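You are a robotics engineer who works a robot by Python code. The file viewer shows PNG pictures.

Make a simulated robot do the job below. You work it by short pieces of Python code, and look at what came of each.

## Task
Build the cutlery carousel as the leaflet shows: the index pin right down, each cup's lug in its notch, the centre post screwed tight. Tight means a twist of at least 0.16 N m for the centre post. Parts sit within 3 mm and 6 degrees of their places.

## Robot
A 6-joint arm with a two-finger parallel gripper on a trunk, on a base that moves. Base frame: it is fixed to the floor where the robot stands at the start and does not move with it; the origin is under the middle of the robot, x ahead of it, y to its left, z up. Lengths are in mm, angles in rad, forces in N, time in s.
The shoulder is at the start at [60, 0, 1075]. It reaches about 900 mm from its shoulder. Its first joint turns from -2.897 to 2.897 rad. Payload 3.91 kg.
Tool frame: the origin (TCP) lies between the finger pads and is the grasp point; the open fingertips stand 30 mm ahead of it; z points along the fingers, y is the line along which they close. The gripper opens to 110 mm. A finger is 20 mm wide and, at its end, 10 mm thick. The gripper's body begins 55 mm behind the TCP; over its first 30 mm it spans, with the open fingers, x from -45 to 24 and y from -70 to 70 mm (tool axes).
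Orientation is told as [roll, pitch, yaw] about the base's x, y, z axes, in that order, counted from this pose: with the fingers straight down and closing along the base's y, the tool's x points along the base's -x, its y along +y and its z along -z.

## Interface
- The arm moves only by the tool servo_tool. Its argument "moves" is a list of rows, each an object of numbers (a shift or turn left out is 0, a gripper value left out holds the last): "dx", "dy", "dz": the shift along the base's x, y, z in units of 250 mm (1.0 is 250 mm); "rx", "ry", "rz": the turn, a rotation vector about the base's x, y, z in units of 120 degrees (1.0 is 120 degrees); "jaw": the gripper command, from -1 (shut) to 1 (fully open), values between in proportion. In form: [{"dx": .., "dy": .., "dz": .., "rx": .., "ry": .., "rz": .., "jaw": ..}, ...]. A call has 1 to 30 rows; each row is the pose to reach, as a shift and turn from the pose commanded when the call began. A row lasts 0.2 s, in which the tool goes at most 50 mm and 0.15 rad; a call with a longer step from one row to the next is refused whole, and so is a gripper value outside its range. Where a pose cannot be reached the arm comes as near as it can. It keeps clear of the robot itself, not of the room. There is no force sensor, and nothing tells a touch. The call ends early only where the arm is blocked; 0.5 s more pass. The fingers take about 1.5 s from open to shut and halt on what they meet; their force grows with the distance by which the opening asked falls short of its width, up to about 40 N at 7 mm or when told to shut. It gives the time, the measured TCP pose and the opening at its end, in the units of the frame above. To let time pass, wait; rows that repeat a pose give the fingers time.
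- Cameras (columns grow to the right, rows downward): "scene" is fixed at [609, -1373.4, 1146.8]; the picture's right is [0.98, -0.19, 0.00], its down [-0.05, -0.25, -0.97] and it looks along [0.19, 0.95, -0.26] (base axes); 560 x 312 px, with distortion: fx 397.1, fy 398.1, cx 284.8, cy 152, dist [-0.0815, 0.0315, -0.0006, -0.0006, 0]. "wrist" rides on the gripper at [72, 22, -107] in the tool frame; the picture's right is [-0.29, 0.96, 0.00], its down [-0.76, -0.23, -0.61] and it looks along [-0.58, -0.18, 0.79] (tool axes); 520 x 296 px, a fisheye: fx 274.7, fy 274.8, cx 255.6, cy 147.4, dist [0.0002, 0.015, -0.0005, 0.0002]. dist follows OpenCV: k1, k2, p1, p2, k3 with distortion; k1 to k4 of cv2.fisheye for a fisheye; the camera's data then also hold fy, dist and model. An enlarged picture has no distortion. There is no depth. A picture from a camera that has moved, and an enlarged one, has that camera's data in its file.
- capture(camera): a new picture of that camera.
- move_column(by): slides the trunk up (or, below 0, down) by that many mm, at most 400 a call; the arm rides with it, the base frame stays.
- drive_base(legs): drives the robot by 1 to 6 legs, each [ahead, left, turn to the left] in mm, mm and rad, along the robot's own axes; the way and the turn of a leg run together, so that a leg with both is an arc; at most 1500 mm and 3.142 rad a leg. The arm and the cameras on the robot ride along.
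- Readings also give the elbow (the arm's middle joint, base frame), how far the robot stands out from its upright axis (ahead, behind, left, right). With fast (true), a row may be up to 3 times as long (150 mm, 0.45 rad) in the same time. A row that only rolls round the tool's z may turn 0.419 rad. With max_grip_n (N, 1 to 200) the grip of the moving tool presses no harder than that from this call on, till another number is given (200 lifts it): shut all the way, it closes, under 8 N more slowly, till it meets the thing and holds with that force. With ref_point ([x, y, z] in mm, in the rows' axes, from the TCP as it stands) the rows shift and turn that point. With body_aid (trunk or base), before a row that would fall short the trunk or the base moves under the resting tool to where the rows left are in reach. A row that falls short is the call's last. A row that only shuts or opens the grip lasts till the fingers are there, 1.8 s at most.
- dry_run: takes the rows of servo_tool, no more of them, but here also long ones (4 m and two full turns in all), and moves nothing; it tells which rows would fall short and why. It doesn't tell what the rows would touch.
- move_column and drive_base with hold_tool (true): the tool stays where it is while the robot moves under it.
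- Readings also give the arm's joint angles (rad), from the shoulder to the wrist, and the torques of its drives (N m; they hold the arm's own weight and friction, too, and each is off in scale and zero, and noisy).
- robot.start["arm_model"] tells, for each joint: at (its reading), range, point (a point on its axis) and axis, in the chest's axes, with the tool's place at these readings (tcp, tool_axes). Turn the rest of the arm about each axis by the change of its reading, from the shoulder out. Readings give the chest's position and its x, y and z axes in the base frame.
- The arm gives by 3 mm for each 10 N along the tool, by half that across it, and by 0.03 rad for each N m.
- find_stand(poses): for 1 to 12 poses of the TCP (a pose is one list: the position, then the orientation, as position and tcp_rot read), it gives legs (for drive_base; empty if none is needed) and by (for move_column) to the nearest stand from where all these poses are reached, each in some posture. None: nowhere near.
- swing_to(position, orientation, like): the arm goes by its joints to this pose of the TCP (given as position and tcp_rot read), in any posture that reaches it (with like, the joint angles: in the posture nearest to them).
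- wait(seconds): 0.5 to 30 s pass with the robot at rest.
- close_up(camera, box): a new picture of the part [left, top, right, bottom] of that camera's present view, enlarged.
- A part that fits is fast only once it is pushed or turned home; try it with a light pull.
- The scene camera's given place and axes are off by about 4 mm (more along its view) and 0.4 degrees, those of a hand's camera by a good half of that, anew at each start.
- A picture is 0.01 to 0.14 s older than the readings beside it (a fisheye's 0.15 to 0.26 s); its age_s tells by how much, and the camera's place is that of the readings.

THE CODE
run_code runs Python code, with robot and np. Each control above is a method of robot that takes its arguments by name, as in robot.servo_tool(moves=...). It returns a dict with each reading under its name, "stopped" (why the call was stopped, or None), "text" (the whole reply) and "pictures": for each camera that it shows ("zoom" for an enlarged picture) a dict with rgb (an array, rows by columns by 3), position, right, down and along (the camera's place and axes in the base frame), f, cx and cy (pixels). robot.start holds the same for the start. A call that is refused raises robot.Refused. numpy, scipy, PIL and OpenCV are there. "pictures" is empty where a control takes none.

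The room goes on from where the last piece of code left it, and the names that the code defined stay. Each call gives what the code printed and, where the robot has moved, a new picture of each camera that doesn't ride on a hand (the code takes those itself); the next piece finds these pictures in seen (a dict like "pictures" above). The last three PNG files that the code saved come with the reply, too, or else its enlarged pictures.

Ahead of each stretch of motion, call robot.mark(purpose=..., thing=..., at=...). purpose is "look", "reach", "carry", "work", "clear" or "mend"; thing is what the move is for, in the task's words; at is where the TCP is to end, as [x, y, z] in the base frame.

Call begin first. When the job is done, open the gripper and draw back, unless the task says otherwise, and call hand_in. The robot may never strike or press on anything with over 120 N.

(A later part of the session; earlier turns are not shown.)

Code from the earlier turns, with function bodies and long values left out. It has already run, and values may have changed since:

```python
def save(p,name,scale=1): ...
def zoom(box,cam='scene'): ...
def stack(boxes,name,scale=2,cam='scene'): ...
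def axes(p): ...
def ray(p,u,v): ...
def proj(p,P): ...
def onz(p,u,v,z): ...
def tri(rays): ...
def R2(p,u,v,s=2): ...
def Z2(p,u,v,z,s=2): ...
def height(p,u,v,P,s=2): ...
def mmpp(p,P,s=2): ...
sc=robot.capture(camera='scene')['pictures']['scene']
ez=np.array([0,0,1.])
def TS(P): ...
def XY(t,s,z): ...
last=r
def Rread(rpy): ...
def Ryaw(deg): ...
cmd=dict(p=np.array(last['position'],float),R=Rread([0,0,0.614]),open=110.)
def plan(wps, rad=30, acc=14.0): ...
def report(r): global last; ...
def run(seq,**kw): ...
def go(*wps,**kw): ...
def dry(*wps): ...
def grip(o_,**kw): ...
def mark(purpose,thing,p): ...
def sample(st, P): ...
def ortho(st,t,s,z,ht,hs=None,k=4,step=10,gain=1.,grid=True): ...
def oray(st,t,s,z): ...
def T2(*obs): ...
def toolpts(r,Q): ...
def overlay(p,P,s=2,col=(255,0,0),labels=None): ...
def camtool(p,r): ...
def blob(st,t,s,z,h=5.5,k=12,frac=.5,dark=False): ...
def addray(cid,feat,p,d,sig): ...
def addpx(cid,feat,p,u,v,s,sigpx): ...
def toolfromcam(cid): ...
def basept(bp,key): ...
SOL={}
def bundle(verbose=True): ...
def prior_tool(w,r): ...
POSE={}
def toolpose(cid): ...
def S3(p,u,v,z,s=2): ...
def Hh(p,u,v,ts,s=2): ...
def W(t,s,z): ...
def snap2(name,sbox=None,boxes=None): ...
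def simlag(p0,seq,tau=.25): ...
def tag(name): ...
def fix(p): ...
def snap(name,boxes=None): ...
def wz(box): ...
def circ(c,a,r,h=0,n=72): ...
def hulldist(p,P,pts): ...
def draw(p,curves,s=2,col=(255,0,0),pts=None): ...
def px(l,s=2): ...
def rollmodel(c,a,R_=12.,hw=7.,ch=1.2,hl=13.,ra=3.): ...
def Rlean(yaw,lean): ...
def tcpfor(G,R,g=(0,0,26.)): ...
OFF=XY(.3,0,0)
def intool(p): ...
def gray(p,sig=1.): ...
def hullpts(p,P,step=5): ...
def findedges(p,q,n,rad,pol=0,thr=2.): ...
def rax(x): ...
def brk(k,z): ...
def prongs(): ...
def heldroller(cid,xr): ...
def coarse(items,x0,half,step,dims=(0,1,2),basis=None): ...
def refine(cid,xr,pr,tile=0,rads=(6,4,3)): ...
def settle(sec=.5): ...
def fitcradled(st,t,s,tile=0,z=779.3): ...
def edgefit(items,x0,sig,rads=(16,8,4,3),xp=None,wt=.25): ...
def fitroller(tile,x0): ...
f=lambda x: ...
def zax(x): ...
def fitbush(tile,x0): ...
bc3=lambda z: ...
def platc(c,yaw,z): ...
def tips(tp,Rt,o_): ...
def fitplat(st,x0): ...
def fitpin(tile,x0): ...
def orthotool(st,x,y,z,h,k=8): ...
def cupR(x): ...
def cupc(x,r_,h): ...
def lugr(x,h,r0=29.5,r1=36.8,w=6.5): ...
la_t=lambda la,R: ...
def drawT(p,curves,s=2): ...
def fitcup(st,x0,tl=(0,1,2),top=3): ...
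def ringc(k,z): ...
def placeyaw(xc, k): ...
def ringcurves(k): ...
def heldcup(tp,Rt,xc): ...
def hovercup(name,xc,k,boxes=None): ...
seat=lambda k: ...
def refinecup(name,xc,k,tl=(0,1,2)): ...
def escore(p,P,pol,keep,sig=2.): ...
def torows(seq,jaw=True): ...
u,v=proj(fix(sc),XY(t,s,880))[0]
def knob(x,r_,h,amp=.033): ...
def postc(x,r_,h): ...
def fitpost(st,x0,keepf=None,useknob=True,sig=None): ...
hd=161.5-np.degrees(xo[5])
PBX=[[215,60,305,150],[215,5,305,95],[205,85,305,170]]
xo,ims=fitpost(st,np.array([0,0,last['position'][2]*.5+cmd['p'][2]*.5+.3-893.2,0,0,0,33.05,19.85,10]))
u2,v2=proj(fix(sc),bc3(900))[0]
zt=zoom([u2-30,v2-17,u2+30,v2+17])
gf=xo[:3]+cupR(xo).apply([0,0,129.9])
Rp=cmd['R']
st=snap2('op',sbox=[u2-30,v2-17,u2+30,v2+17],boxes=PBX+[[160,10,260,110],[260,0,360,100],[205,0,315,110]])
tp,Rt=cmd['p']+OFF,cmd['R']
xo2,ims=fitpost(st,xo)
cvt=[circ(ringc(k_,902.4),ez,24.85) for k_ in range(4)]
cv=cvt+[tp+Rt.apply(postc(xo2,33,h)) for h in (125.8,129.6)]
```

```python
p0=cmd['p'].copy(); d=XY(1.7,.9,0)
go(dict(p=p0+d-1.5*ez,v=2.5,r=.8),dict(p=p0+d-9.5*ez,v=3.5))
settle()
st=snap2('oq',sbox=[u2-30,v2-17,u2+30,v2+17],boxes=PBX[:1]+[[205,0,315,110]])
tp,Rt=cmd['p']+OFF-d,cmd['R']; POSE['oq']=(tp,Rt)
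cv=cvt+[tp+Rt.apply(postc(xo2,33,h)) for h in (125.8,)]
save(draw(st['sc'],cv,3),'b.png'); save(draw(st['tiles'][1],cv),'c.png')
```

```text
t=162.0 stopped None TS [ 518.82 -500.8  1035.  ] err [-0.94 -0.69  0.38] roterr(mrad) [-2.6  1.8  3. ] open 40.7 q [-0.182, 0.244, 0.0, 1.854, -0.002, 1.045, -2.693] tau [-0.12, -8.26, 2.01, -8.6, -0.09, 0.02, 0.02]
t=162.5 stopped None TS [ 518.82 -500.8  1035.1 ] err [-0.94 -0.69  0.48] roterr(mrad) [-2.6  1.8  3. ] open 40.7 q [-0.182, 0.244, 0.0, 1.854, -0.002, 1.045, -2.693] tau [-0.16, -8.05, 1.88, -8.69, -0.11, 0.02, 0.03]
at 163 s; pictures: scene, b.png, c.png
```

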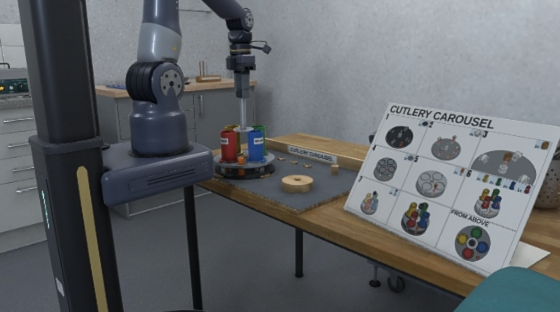

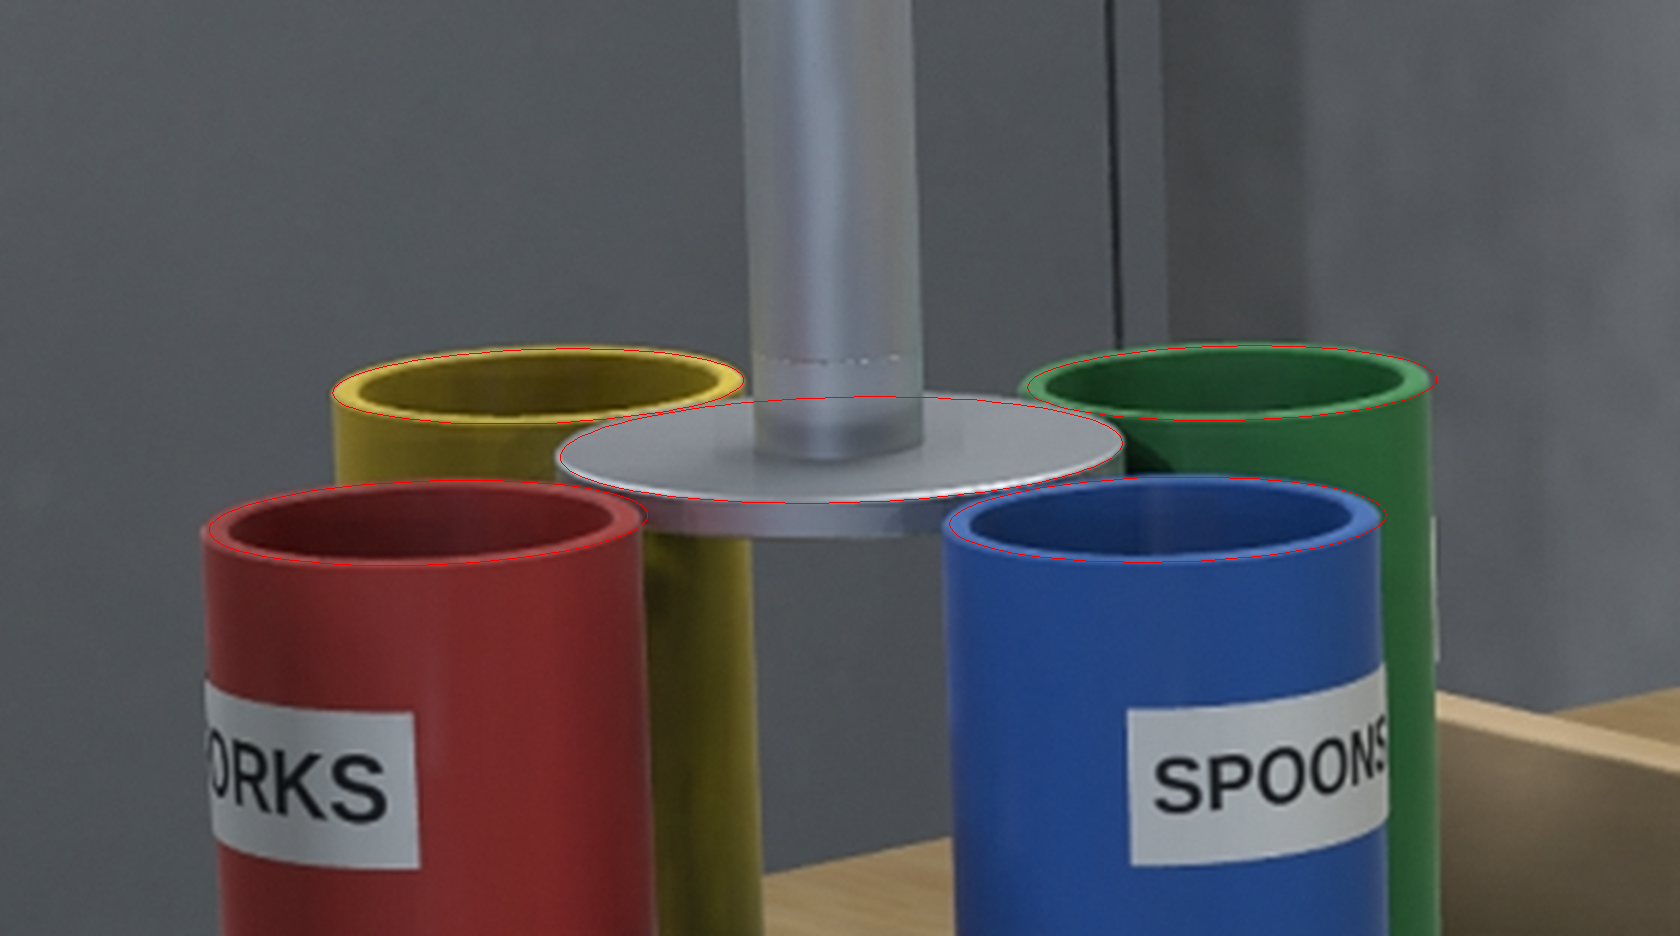

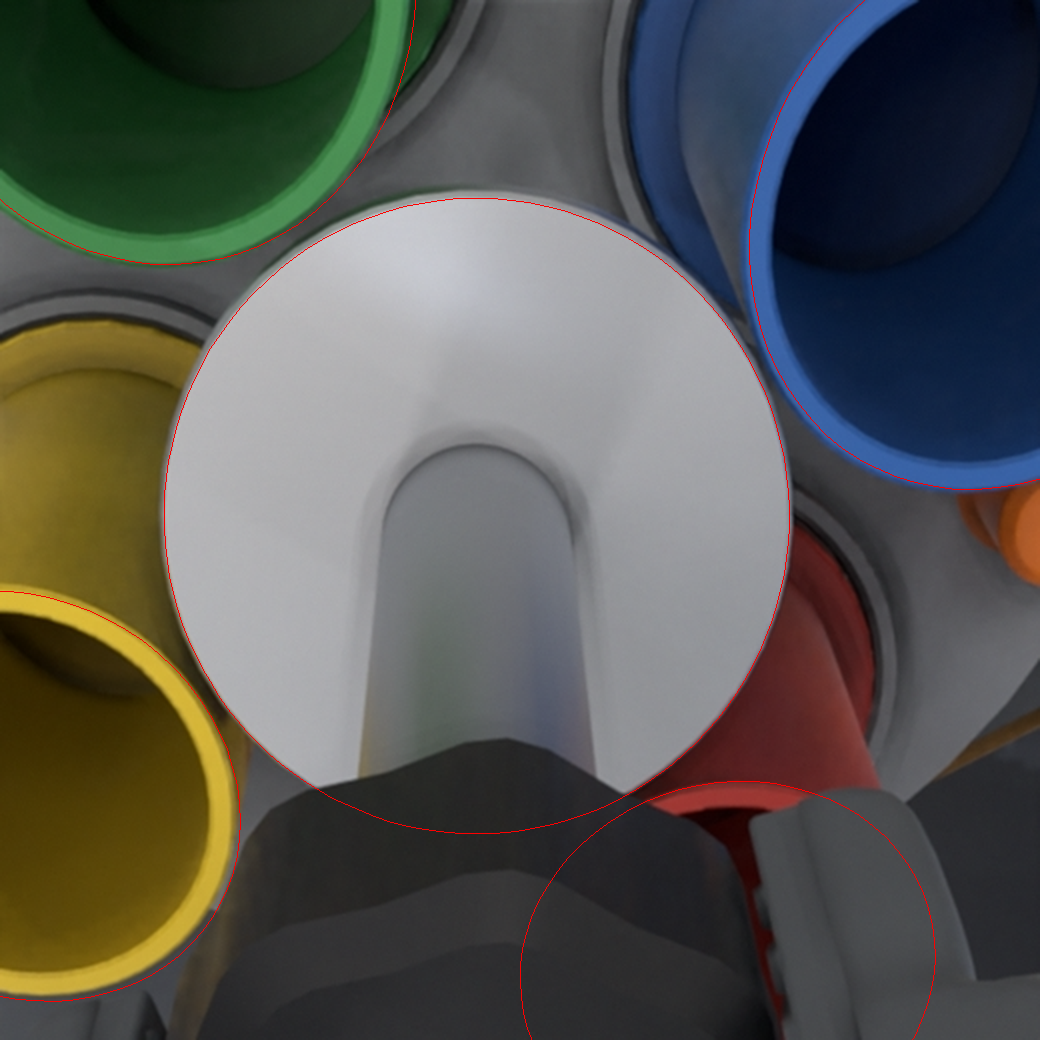

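```python
go(dict(p=cmd['p']-68.5*ez,v=8))
settle()
u3,v3=proj(fix(sc),bc3(830))[0]; SB=[u3-21,v3-12,u3+21,v3+12]
st=snap2('or',sbox=SB,boxes=[[205,0,315,110],[130,0,260,130],[270,0,400,130]])
tp,Rt=cmd['p']+OFF-d,cmd['R']; POSE['or']=(tp,Rt)
cv=cvt+[tp+Rt.apply(postc(xo2,33,h)) for h in (125.8,129.6)]+[tp+Rt.apply(postc(xo2,10,h)) for h in (125.5,100)]+[circ(bc3(826.7),ez,2.95),circ(bc3(813.4),ez,10.4)]+[circ(ringc(k_,813),ez,34.5) for k_ in range(4)]
save(draw(st['sc'],cv,2),'b.png'); save(draw(st['tiles'][0],cv),'c.png'); save(st['sc'],'a.png',2)
```

```text
t=164.6 stopped None TS [ 519.35 -500.92  966.5 ] err [-0.42 -0.81  0.38] roterr(mrad) [-2.6  1.8  3. ] open 40.7 q [-0.182, 0.387, 0.0, 1.934, -0.002, 0.822, -2.693] tau [-0.3, -9.8, 1.92, -7.63, -0.16, 0.03, -0.03]
t=165.1 stopped None TS [ 519.35 -500.92  966.9 ] err [-0.42 -0.81  0.78] roterr(mrad) [-2.6  1.8  3. ] open 40.7 q [-0.182, 0.386, 0.0, 1.934, -0.002, 0.824, -2.693] tau [-0.23, -9.28, 1.74, -7.37, -0.08, 0.07, 0.06]
at 165 s; pictures: scene, b.png, c.png, a.png
```

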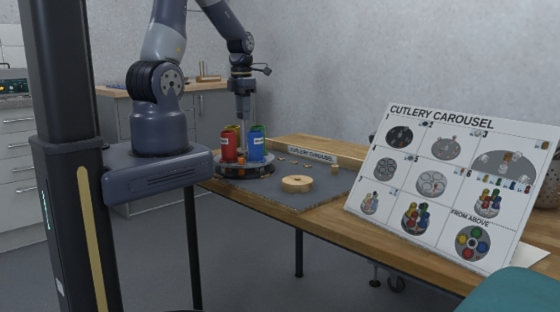

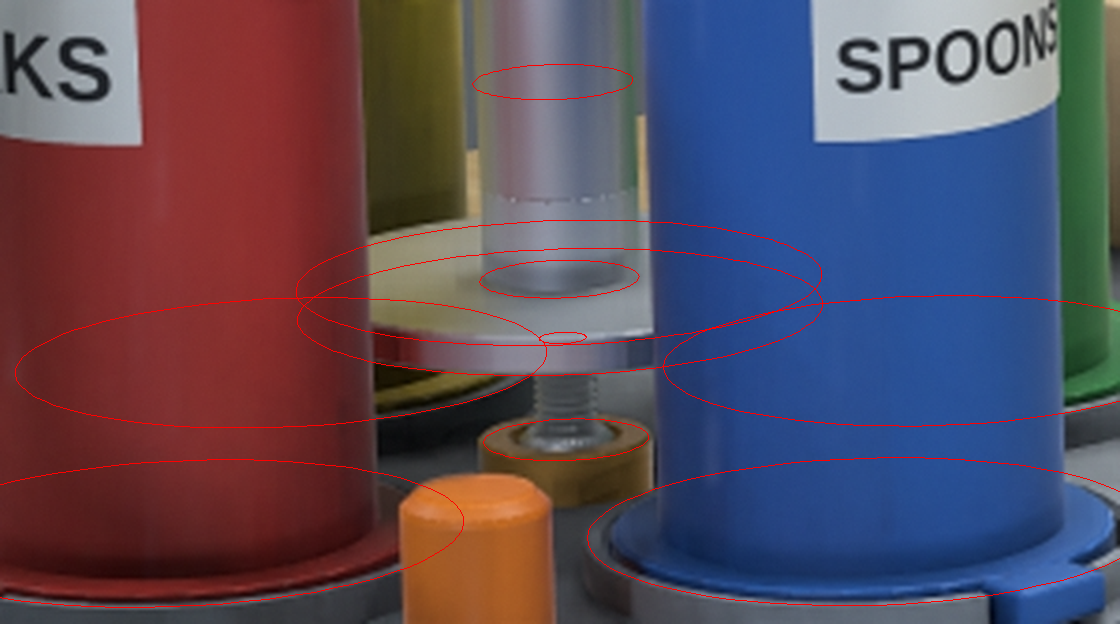

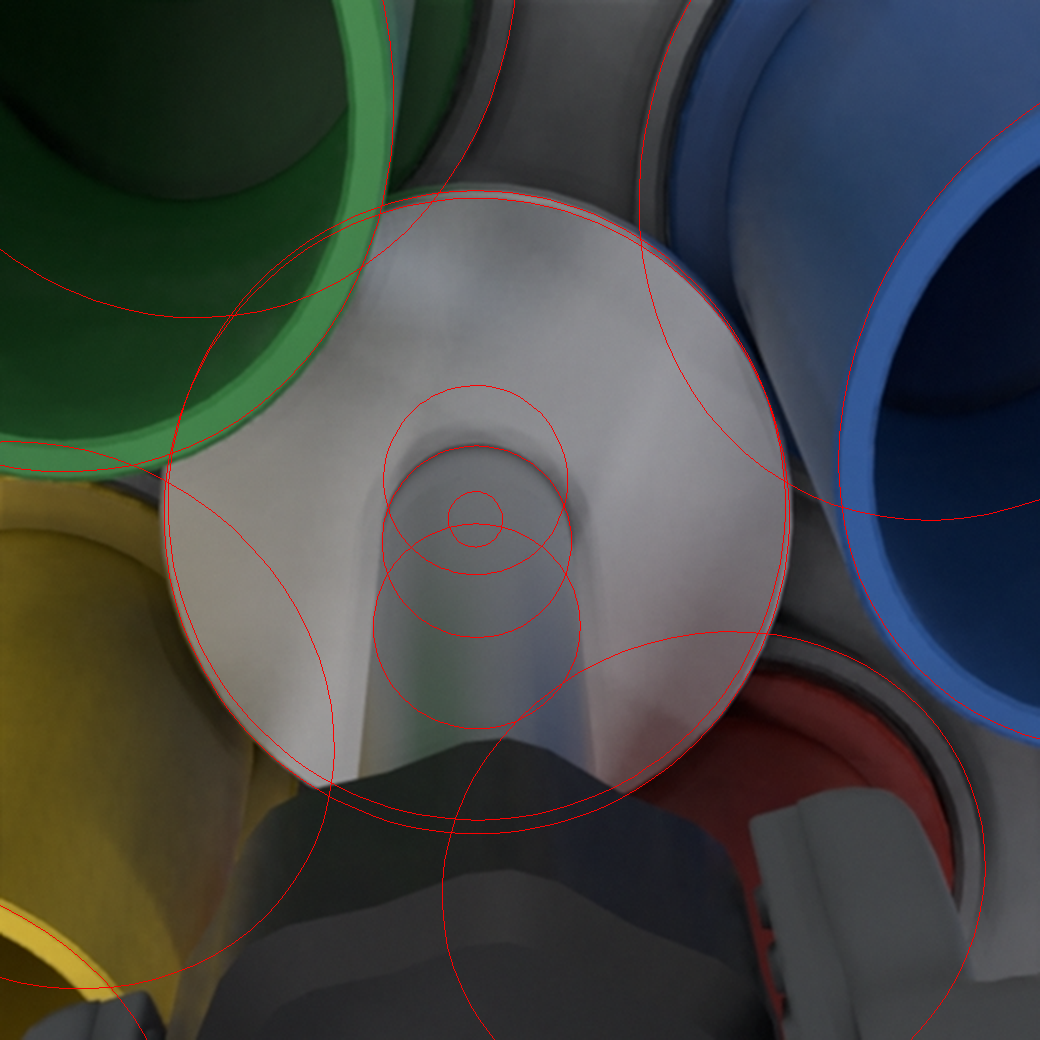

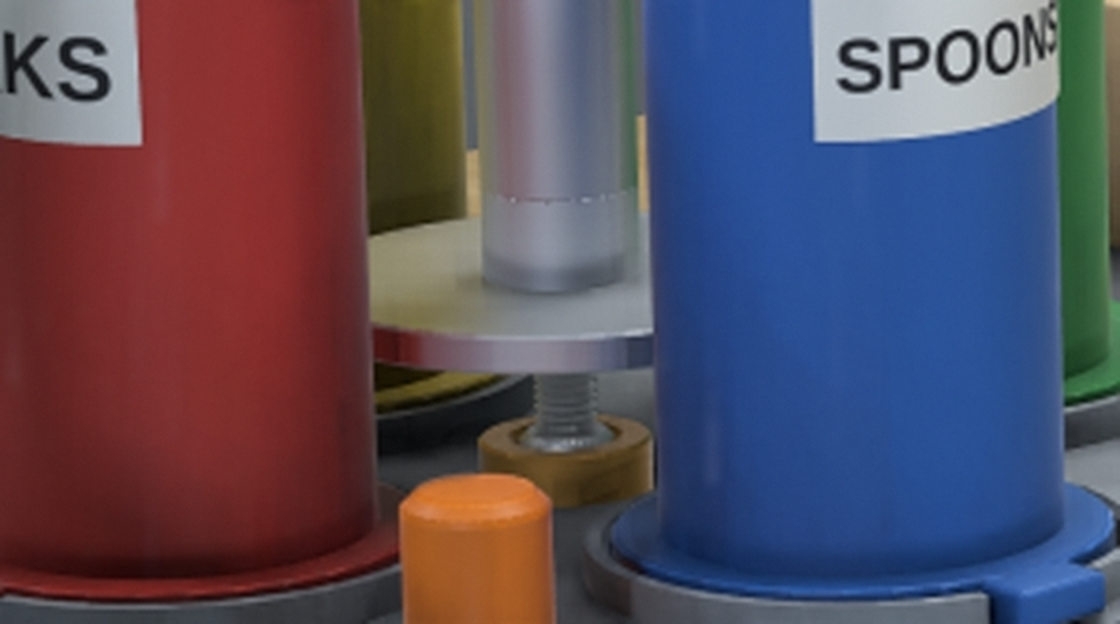

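```python
def flangez(z0,show=None):
    p=fix(zoom(SB)); c0=bc3(0)
    bot=lambda x:circ(c0+ez*(x[0]+.3),ez,33.1,n=180)
    keep=lambda q,n:(n[:,1]>.5)&(q[:,0]>(280 if z0<818.5 else 195))&(q[:,0]<322)
    top=lambda x:circ(c0+ez*(x[0]+4.3),ez,10,n=90)
    items=[(p,bot,0,keep)]
    xs=coarse(items,[z0],2.4,.2,dims=(0,))
    x,ims=edgefit(items,xs,[3.],rads=(3,3)); print('flange foot z %.2f'%x[0])
    if show: save(ims[0],show)
    return x[0]
zf=flangez(830.3)
mark('work','centre post',cmd['p']-16.5*ez)
go(dict(p=cmd['p']-7*ez,v=2.5))
settle()
zf=flangez(824.5,'a.png'); print('cmd foot',TS(cmd['p']+cmd['R'].apply(gf)))
```

```text
edges [25] median px 0.36 inliers 0.96
flange foot z 830.19
t=166.0 stopped None TS [ 520.25 -501.2   960.4 ] err [ 0.49 -1.09  1.28] roterr(mrad) [-2.6  1.8  3. ] open 40.7 q [-0.183, 0.403, 0.0, 1.939, -0.002, 0.801, -2.691] tau [-0.79, -8.8, 2.48, -7.28, -0.15, 0.06, 0.07]
t=166.5 stopped None TS [ 520.17 -501.14  960.4 ] err [ 0.41 -1.03  1.28] roterr(mrad) [-2.6  1.8  3. ] open 40.7 q [-0.183, 0.403, 0.0, 1.941, -0.002, 0.799, -2.691] tau [-0.67, -9.73, 2.06, -7.55, -0.06, 0.08, -0.04]
edges [25] median px 0.34 inliers 1.0
flange foot z 823.14
cmd foot [ 520.96 -500.07  823.  ]
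at 167 s; pictures: scene, a.png
```

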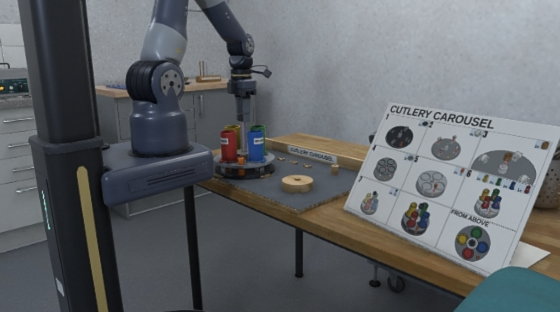

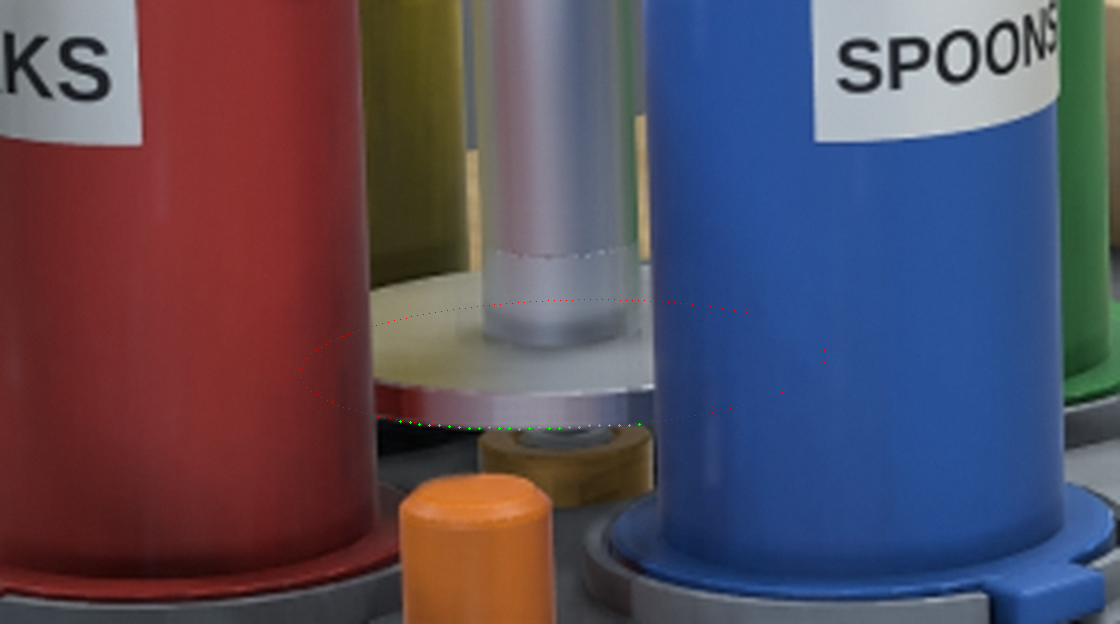

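```python
go(dict(p=cmd['p']-5*ez,v=2.5))
settle()
zf=flangez(820,'a.png'); print('cmd foot',TS(cmd['p']+cmd['R'].apply(gf)))
```

```text
t=167.1 stopped None TS [ 518.03 -501.22  956.4 ] err [-1.73 -1.11  2.28] roterr(mrad) [-2.6  1.8  3. ] open 40.7 q [-0.182, 0.412, 0.0, 1.944, -0.002, 0.789, -2.693] tau [-0.26, -6.88, 1.92, -5.48, 0.09, -0.15, -0.01]
t=167.6 stopped None TS [ 518.03 -501.22  956.4 ] err [-1.73 -1.11  2.28] roterr(mrad) [-2.6  1.8  3. ] open 40.7 q [-0.182, 0.41, 0.0, 1.944, -0.002, 0.789, -2.693] tau [-0.64, -7.66, 2.37, -5.37, -0.02, -0.06, 0.04]
edges [26] median px 0.22 inliers 1.0
flange foot z 819.69
cmd foot [ 520.96 -500.07  818.  ]
at 168 s; pictures: scene, a.png
```

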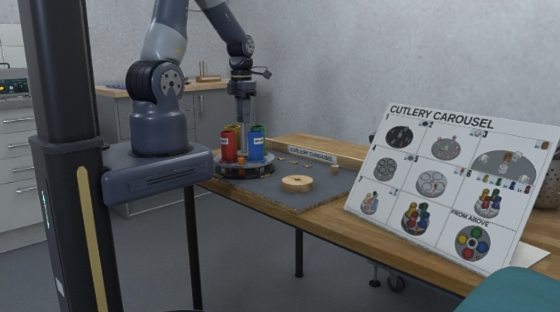

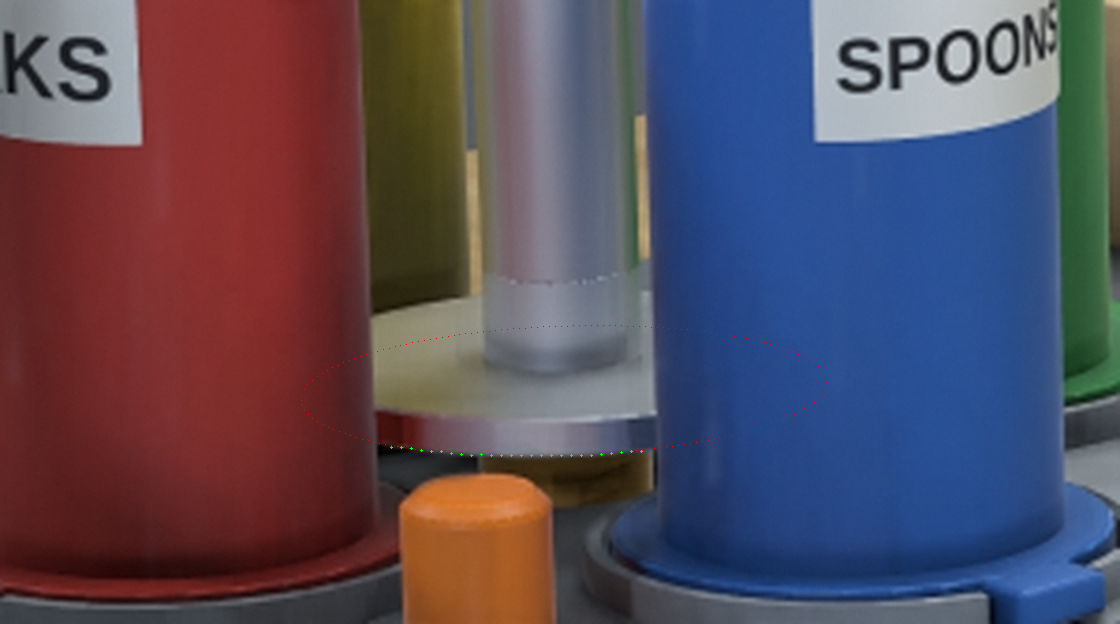

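```python
HD=[hd]; gk=np.array([1.0,-.15,0.])
def axis_cmd(h): return XY(519.56+.85-.55*np.cos(np.radians(h)),-500.97+.55-.35*np.cos(np.radians(h)),0)
def turn(h1,dz=0.,rate=.3,off=None,open_=None,fast=True):
    off=gk if off is None else off
    h0=HD[0]; n=max(1,int(np.ceil(abs(np.radians(h1-h0))/rate+1)))
    w=np.ones(n); 
    if n>2: w[0]=w[-1]=.5
    f=np.cumsum(w)/w.sum(); z0=cmd['p'][2]
    pos=lambda h:axis_cmd(h)-Ryaw(h).apply(off)
    e0=cmd['p']-pos(h0); e0[2]=0
    seq=[(pos(h0+(h1-h0)*a_)+e0*(1-a_)+ez*(z0+dz*a_),Ryaw(h0+(h1-h0)*a_),cmd['open'] if open_ is None else open_) for a_ in f]
    HD[0]=h1; return run(seq,**({'fast':True} if fast else {}))
def cmdfoot(): return (cmd['p']+cmd['R'].apply(gf))[2]
turn(hd-160,dz=-.5,rate=.22)
zf=flangez(819,'a.png'); print('cmd foot z',cmdfoot())
st=snap2('t1',sbox=[205,120,277,183],boxes=[[205,85,305,170]]); save(st['sc'],'b.png',2); save(st['w'],'c.png',2)
```

```text
t=170.8 stopped None TS [ 521.08 -501.41  955.2 ] err [ 0.23 -0.88  1.58] roterr(mrad) [ 2.2 -1.8  2.4] open 40.7 q [-0.178, 0.414, 0.0, 1.943, 0.003, 0.784, 0.093] tau [-1.55, -8.07, 1.98, -5.12, 0.53, 0.23, 0.0]
edges [26] median px 0.25 inliers 1.0
flange foot z 819.14
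cmd foot z 817.4999999999999
at 171 s; pictures: scene, a.png, b.png, c.png
```

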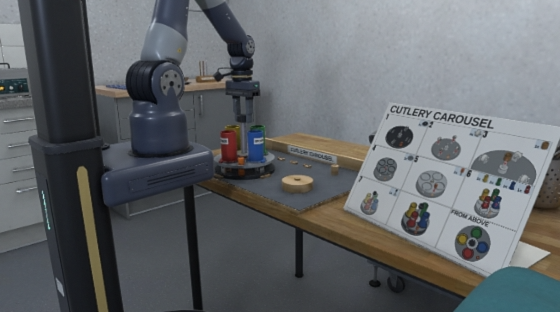

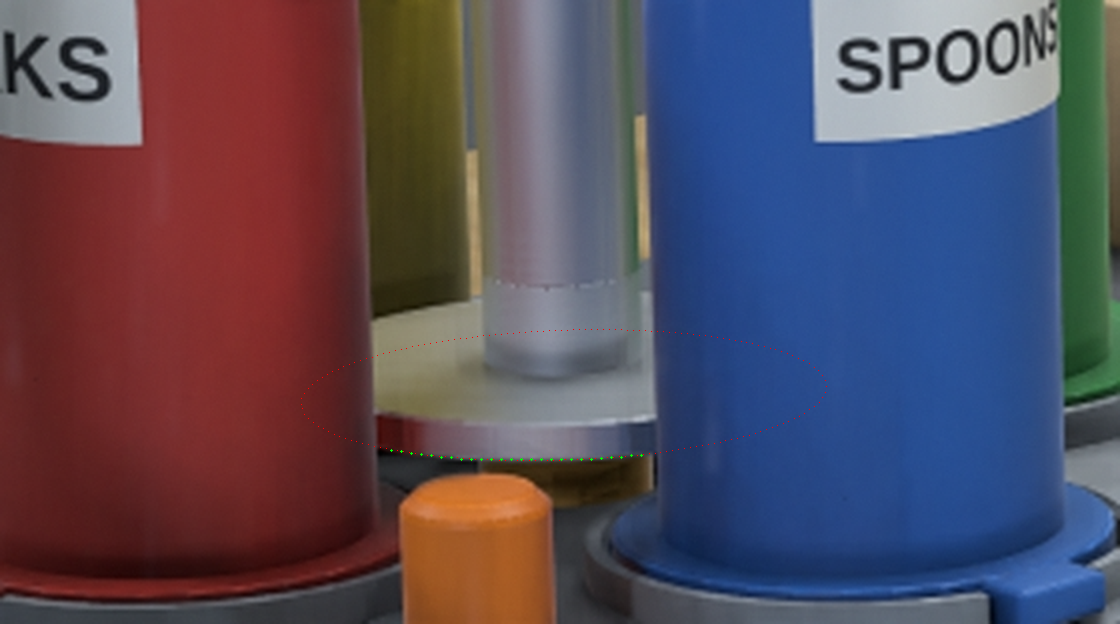

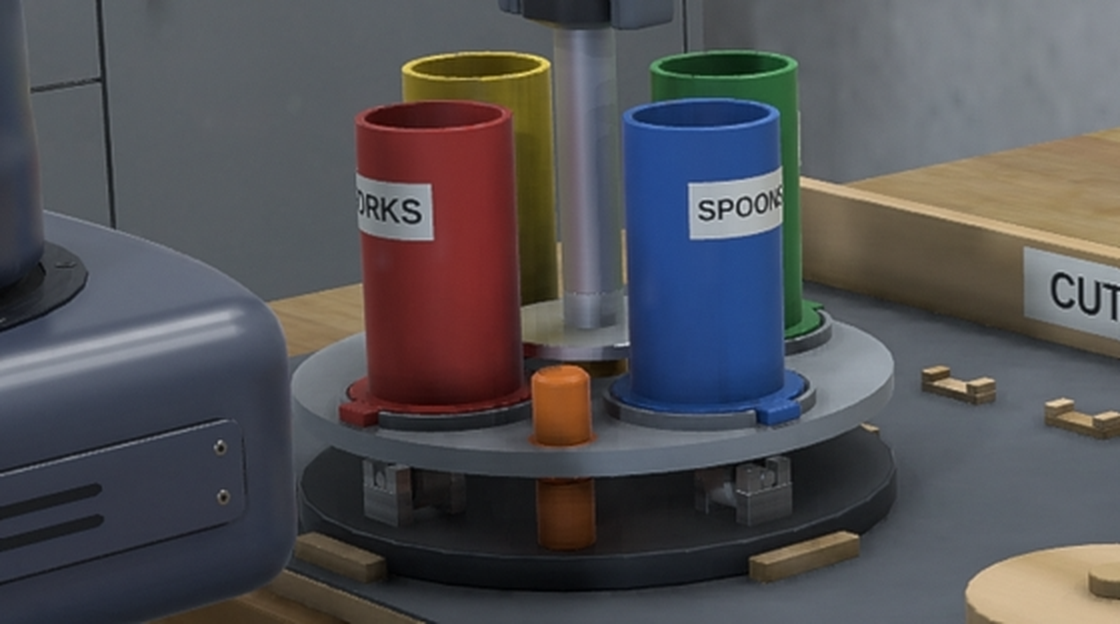

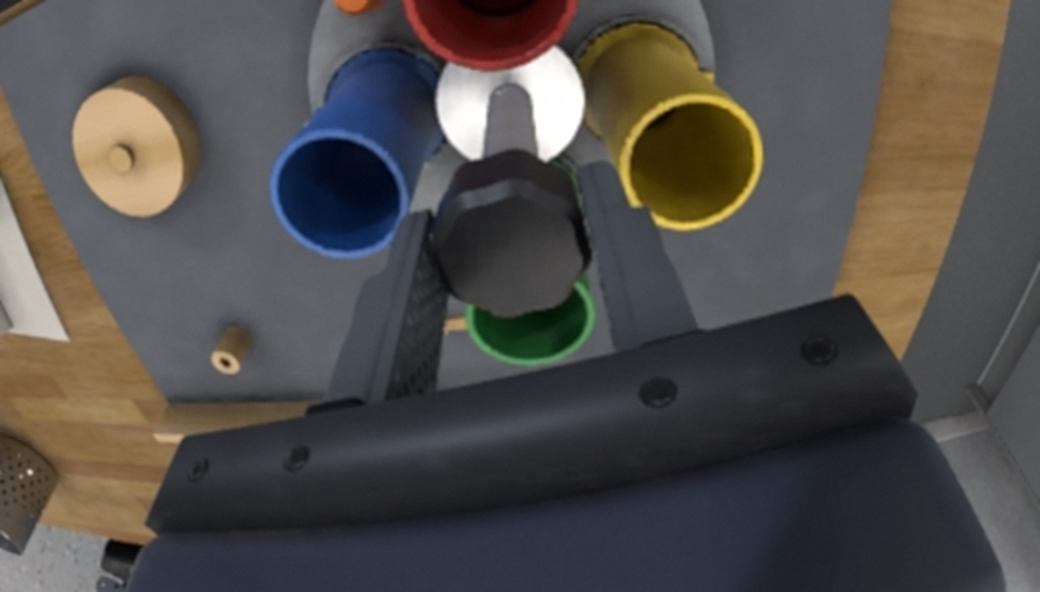

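```python
turn(-153,dz=-.1,rate=.28)
zf=flangez(818.5,'a.png'); print('cmd foot z',cmdfoot())
st=snap2('t2',sbox=[205,120,277,183],boxes=PBX); save(st['sc'],'b.png',2)
x_,ims=fitpost(st,xo2); save(np.hstack(ims),'c.png',.7)
```

```text
t=173.3 stopped None TS [ 518.3  -501.53  955.4 ] err [-1.77 -0.84  1.88] roterr(mrad) [-3.6  0.4  5.4] open 40.7 q [-0.182, 0.414, 0.0, 1.946, -0.003, 0.784, 2.847] tau [-1.79, -8.4, 2.04, -6.82, 0.11, -0.36, 0.05]
edges [26] median px 0.33 inliers 1.0
flange foot z 818.63
cmd foot z 817.3999999999999
edges [103, 101, 30] median px 0.67 inliers 0.77
knob top [ 1.09 -0.18  6.18] foot [  1.65  -0.33 136.08] [ 0.07  0.24 -1.34] [33.22 19.67 10.12]
at 173 s; pictures: scene, a.png, b.png, c.png
```

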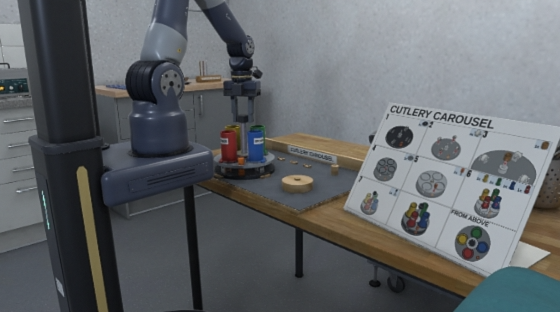

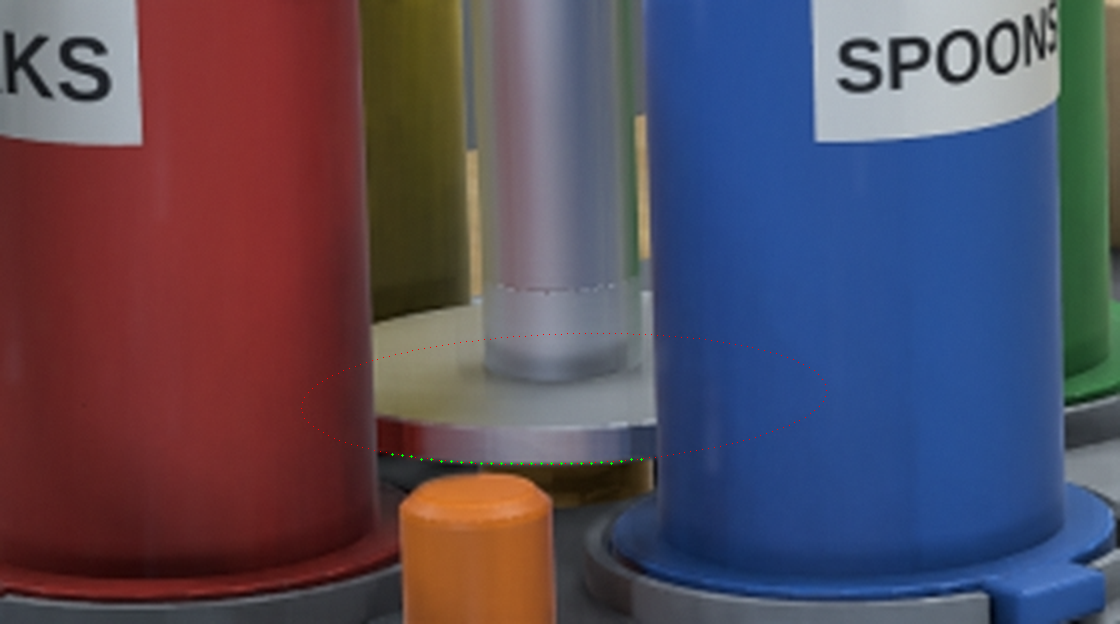

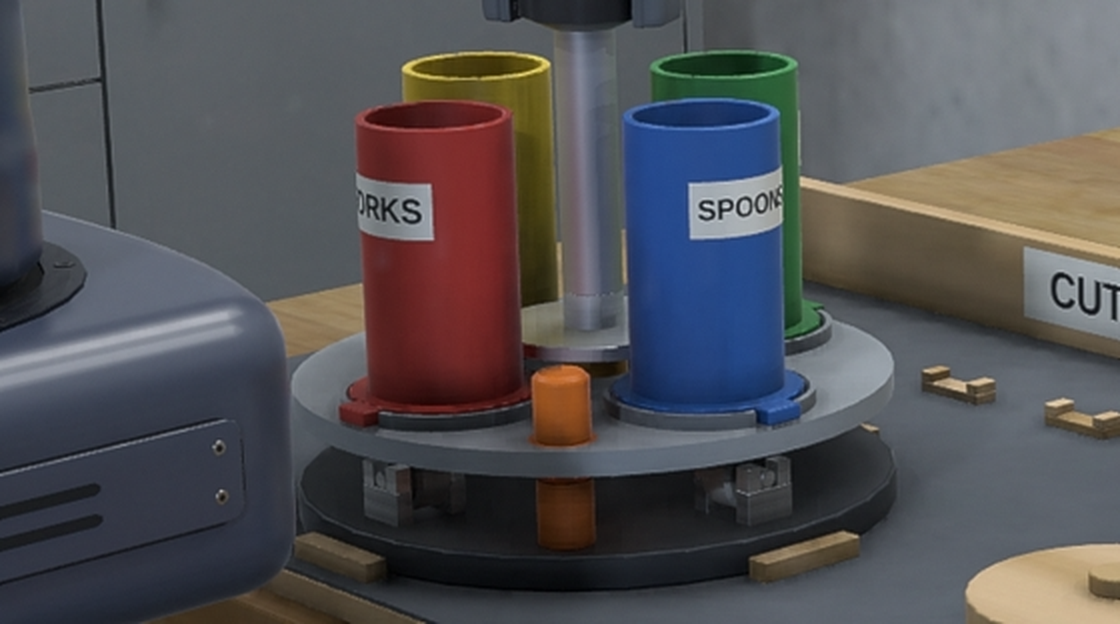

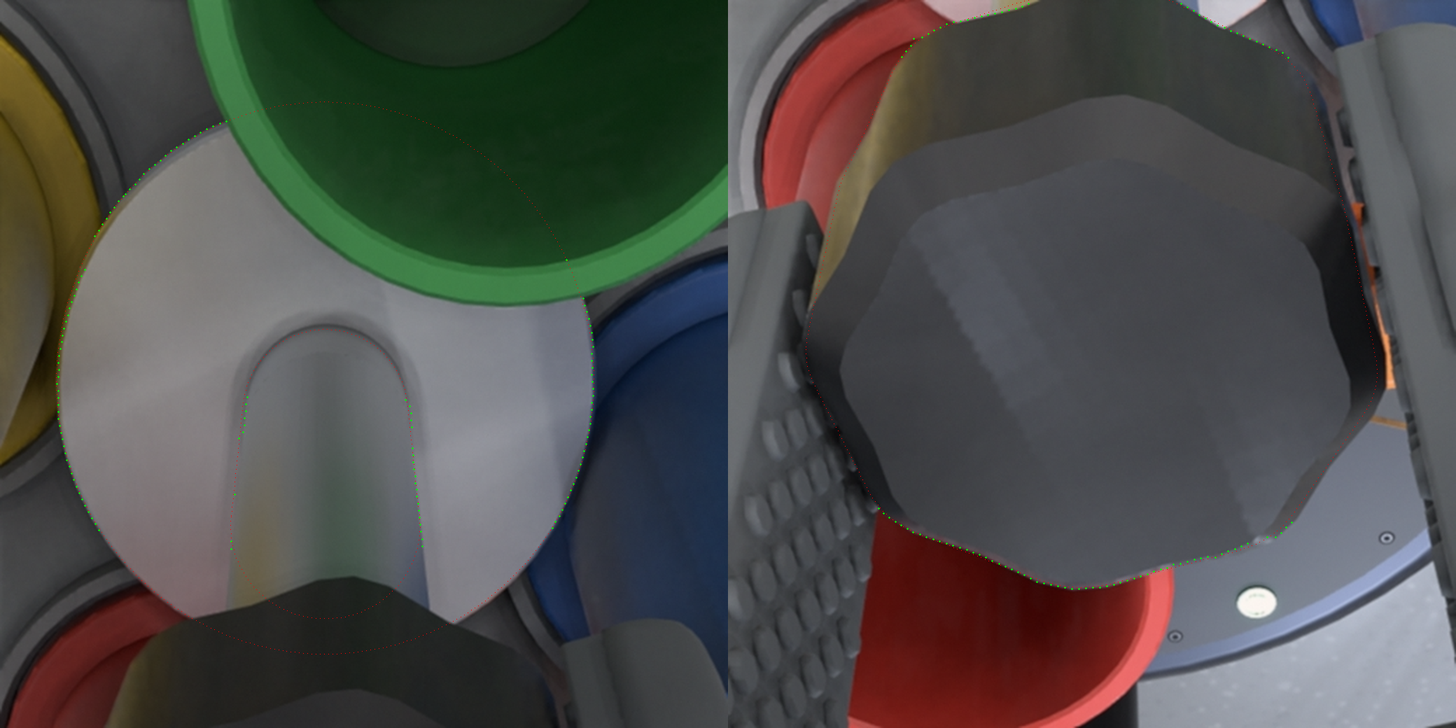

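```python
import inspect
Z3=np.zeros(3)
mark('work','centre post',cmd['p']+[0,0,-1.1])
grip(56)
turn(170,off=Z3,rate=.41)
grip(0,max_grip_n=25)
print(last['joint torques'] if 'joint torques' in last else last.keys())
turn(-153,dz=-1.1,off=Z3)
print(last['text'])
z=flangez(817.5,'a.png')
save(zoom([205,120,277,183]),'b.png',1)
```

```text
t=174.2 stopped None TS [ 519.68 -502.01  954.9 ] err [-0.4  -1.32  1.38] roterr(mrad) [-4.  -0.9 -0.6] open 55.8 q [-0.182, 0.417, 0.0, 1.946, -0.003, 0.778, 2.855] tau [-0.27, -9.06, 1.94, -6.33, -0.14, 0.02, 0.0]
t=178.2 stopped None TS [ 519.41 -500.48  952.6 ] err [-1.54 -0.41 -0.92] roterr(mrad) [ 3.8 -1.7  2.1] open 55.8 q [-0.182, 0.421, 0.0, 1.946, 0.003, 0.773, -2.793] tau [-0.45, -8.77, 2.34, -6.58, -0.17, 0.0, 0.04]
t=179.2 stopped None TS [ 518.13 -500.92  952.7 ] err [-2.83 -0.84 -0.82] roterr(mrad) [1.2 0.8 4.1] open 41.1 q [-0.182, 0.421, 0.0, 1.944, 0.0, 0.777, -2.791] tau [-1.5, -9.27, 1.78, -8.95, 0.52, -0.3, -0.05]
[-1.5, -9.27, 1.78, -8.95, 0.52, -0.3, -0.05]
t=183.6 stopped None TS [ 519.56 -502.18  951.9 ] err [-1.34 -2.07 -0.52] roterr(mrad) [-0.   4.5 -3.7] open 41.0 q [-0.182, 0.424, 0.0, 1.944, -0.002, 0.773, 2.855] tau [-2.25, -9.94, 2.16, -9.65, 0.56, -0.46, -0.02]
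clock: 183.6
position: [714.1, -110.4, 951.9]
tcp_rot: [-0.002, -0.004, -2.059]
opening: 41.0
joint angles: [-0.182, 0.424, 0.0, 1.944, -0.002, 0.773, 2.855]
joint torques: [-2.25, -9.94, 2.16, -9.65, 0.56, -0.46, -0.02]
elbow: [563.1, -263.6, 1417.4]
joints allow a turn about the tool's z of: [0.175, -5.76]
trunk travel left (down, up): [-515.0, 75.0]
robot x, y, heading: [428.5, -382.4, 0.609]
stands out: [489.0, 296.0, 296.0, 296.0]
chest position: [430.3, -383.6, 1073.6]
chest axes: [[0.8173, 0.5762, -0.0003], [-0.5762, 0.8173, -0.0002], [0.0001, 0.0003, 1.0]]
edges [9] median px 0.11 inliers 1.0
flange foot z 817.51
at 184 s; pictures: scene, a.png, b.png
```

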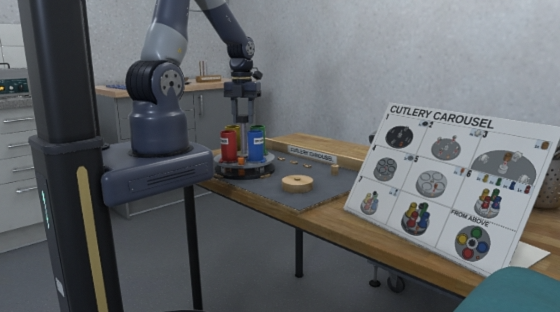

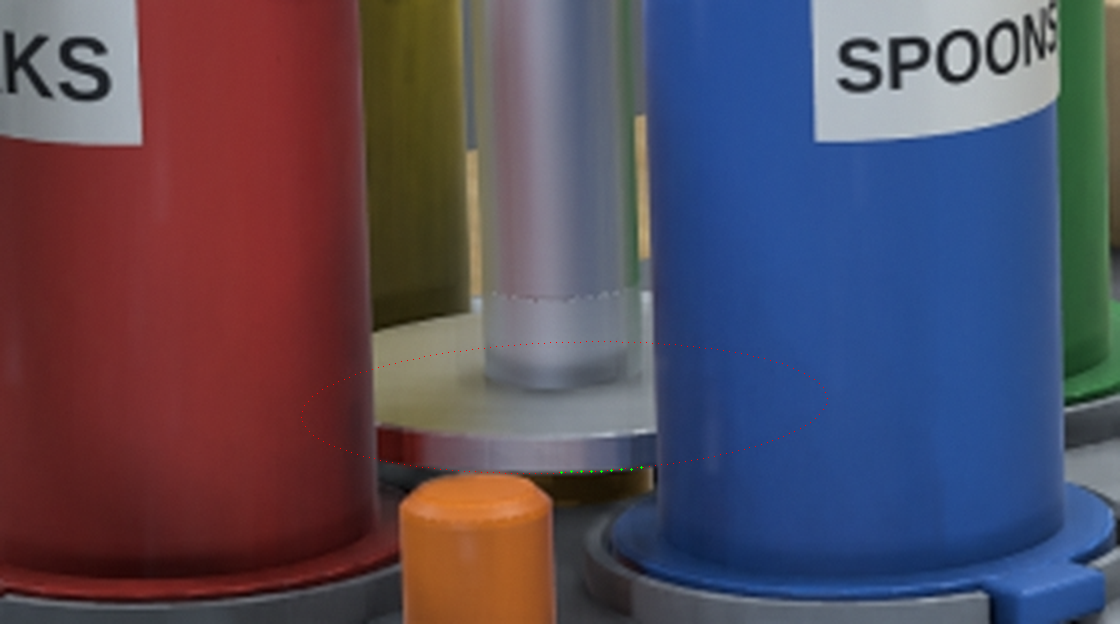

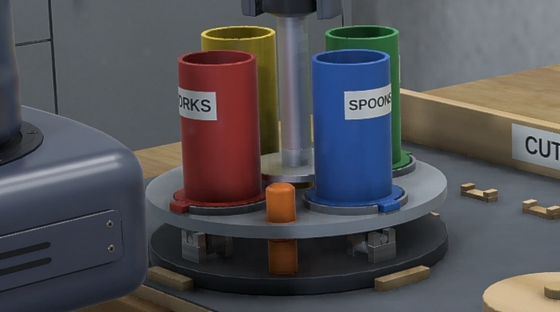

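```python
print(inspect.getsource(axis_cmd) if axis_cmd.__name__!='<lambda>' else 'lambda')
for h in (170,90,0,-90,-153): print(h,TS(axis_cmd(h)))
print(OFF)
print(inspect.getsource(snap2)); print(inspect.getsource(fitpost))
am=robot.start['arm_model']; print(am)
```

```text
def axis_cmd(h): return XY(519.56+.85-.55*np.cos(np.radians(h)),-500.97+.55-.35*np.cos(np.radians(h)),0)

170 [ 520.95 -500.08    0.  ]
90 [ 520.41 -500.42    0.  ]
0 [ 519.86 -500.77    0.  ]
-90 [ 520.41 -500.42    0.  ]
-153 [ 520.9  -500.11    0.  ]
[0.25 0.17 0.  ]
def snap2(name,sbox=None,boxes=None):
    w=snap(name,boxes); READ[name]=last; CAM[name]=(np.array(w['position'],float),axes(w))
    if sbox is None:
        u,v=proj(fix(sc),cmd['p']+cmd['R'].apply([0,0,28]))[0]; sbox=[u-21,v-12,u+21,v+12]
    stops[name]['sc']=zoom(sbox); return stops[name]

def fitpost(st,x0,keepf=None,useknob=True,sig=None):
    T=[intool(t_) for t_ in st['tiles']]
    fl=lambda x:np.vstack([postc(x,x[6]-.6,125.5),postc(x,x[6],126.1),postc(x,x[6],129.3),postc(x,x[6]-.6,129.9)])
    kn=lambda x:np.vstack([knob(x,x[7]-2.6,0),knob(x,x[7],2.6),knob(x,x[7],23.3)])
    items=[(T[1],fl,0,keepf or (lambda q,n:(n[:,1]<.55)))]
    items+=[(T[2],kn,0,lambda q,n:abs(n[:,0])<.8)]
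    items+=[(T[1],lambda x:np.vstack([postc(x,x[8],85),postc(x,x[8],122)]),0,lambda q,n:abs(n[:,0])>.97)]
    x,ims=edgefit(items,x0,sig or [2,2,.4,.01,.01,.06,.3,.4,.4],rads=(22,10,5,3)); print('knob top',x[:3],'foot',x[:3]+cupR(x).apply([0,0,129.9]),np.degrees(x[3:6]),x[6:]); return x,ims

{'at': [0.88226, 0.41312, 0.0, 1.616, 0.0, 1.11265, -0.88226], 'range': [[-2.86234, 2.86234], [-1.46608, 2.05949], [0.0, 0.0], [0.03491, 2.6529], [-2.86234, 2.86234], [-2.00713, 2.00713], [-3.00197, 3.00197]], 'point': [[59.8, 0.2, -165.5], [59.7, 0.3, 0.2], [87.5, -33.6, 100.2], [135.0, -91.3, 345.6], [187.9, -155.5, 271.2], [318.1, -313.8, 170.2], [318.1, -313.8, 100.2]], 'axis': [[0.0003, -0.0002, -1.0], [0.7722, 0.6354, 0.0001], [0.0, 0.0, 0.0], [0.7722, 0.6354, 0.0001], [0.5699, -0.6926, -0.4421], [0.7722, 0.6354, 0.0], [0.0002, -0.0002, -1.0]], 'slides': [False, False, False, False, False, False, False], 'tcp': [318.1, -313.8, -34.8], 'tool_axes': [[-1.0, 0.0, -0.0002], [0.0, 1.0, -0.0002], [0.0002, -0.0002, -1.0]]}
at 184 s; pictures: none, as the robot has not moved
```

```python
def axis_cmd(h): return XY(519.56-.05-.55*np.cos(np.radians(h)),-500.97+.05-.35*np.cos(np.radians(h)),0)
def stroke(h1=-153,g=15,h0=170):
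    dz=-1.25*(h0-h1)/360
    mark('work','centre post',cmd['p']+[0,0,dz])
    grip(56,max_grip_n=40)
    turn(h0,off=Z3,rate=.41)
    grip(0,max_grip_n=g)
    turn(h1,dz=dz,off=Z3)
stroke()
z=flangez(816.4,'a.png')
```

```text
t=184.3 stopped None TS [ 520.64 -500.13  951.6 ] err [-0.26 -0.02 -0.82] roterr(mrad) [-1.8  3.6 -2.6] open 56.2 q [-0.185, 0.424, 0.0, 1.944, -0.002, 0.773, 2.857] tau [0.39, -9.05, 2.18, -6.87, -0.09, -0.04, -0.02]
t=187.7 stopped None TS [ 518.33 -499.59  951.7 ] err [-1.72  0.98 -0.72] roterr(mrad) [ 0.5 -3.1  3.1] open 56.2 q [-0.182, 0.419, 0.0, 1.95, 0.0, 0.768, -2.789] tau [0.07, -9.43, 2.05, -6.33, -0.03, -0.01, 0.04]
t=189.6 stopped None TS [ 518.46 -499.93  951.2 ] err [-1.59  0.65 -1.22] roterr(mrad) [-1.3 -1.8  2.1] open 41.5 q [-0.182, 0.421, 0.0, 1.95, -0.002, 0.77, -2.787] tau [-1.26, -9.64, 1.97, -8.17, 0.2, -0.2, 0.04]
t=194.6 stopped None TS [ 518.43 -501.87  950.8 ] err [-1.57 -1.26 -0.5 ] roterr(mrad) [ 0.   0.  -2.6] open 41.5 q [-0.18, 0.424, 0.0, 1.95, 0.0, 0.768, 2.852] tau [-1.6, -9.67, 1.81, -8.33, 0.18, -0.19, -0.04]
edges [9] median px 0.23 inliers 1.0
flange foot z 816.38
at 195 s; pictures: scene, a.png
```

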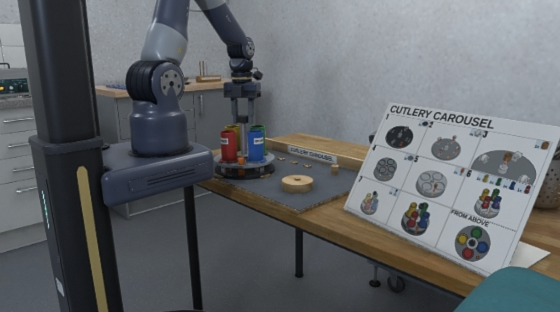

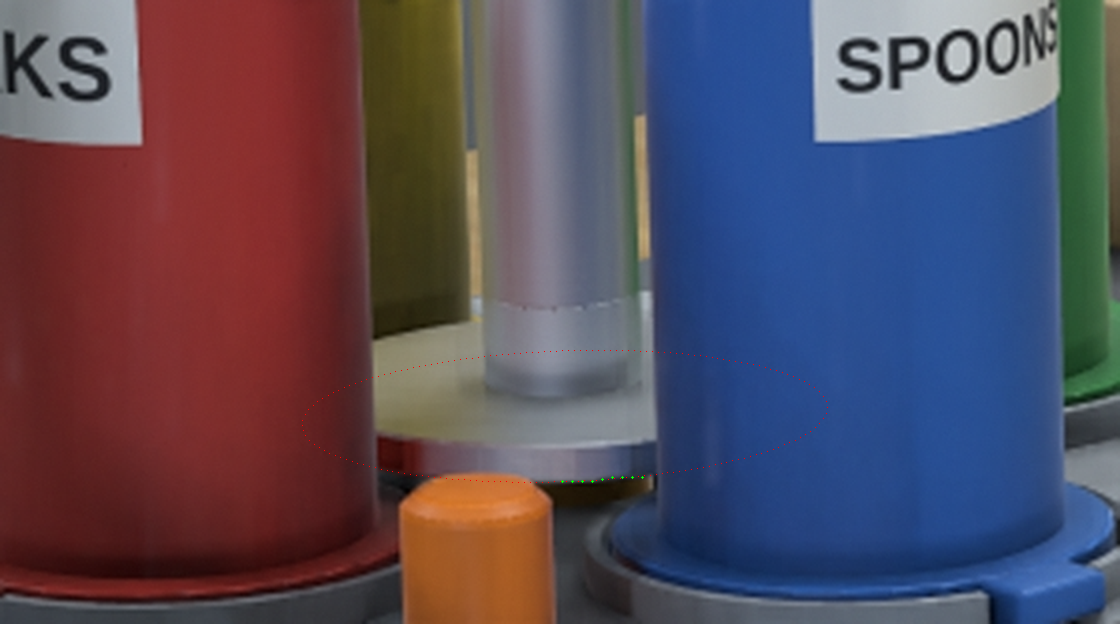

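```python
stroke()
z=flangez(815.3,'a.png')
```

```text
t=195.2 stopped None TS [ 520.02 -500.66  951.4 ] err [ 0.02 -0.06  0.1 ] roterr(mrad) [-0.9 -0.5 -4.6] open 56.8 q [-0.182, 0.424, 0.0, 1.948, 0.0, 0.77, 2.855] tau [-0.42, -8.83, 1.85, -6.13, -0.12, -0.06, 0.0]
t=198.7 stopped None TS [ 519.43 -500.98  952.2 ] err [-0.62 -0.41  0.9 ] roterr(mrad) [-1.8  1.3  1.1] open 56.8 q [-0.182, 0.424, 0.0, 1.948, 0.0, 0.771, -2.787] tau [0.0, -9.31, 1.77, -6.56, 0.09, 0.14, -0.07]
t=200.6 stopped None TS [ 518.8  -500.66  950.4 ] err [-1.25 -0.08 -0.9 ] roterr(mrad) [-0.2 -1.   1.1] open 41.6 q [-0.182, 0.424, 0.0, 1.95, 0.0, 0.768, -2.789] tau [-1.59, -9.68, 1.81, -8.06, 0.19, -0.17, 0.01]
t=205.7 stopped None TS [ 519.2  -502.17  949.2 ] err [-0.8  -1.56 -0.98] roterr(mrad) [-2.2 -0.   0.4] open 41.6 q [-0.18, 0.428, 0.0, 1.95, 0.0, 0.764, 2.85] tau [-0.97, -9.85, 1.99, -8.15, 0.2, -0.24, 0.07]
edges [9] median px 0.12 inliers 1.0
flange foot z 815.29
at 206 s; pictures: scene, a.png
```

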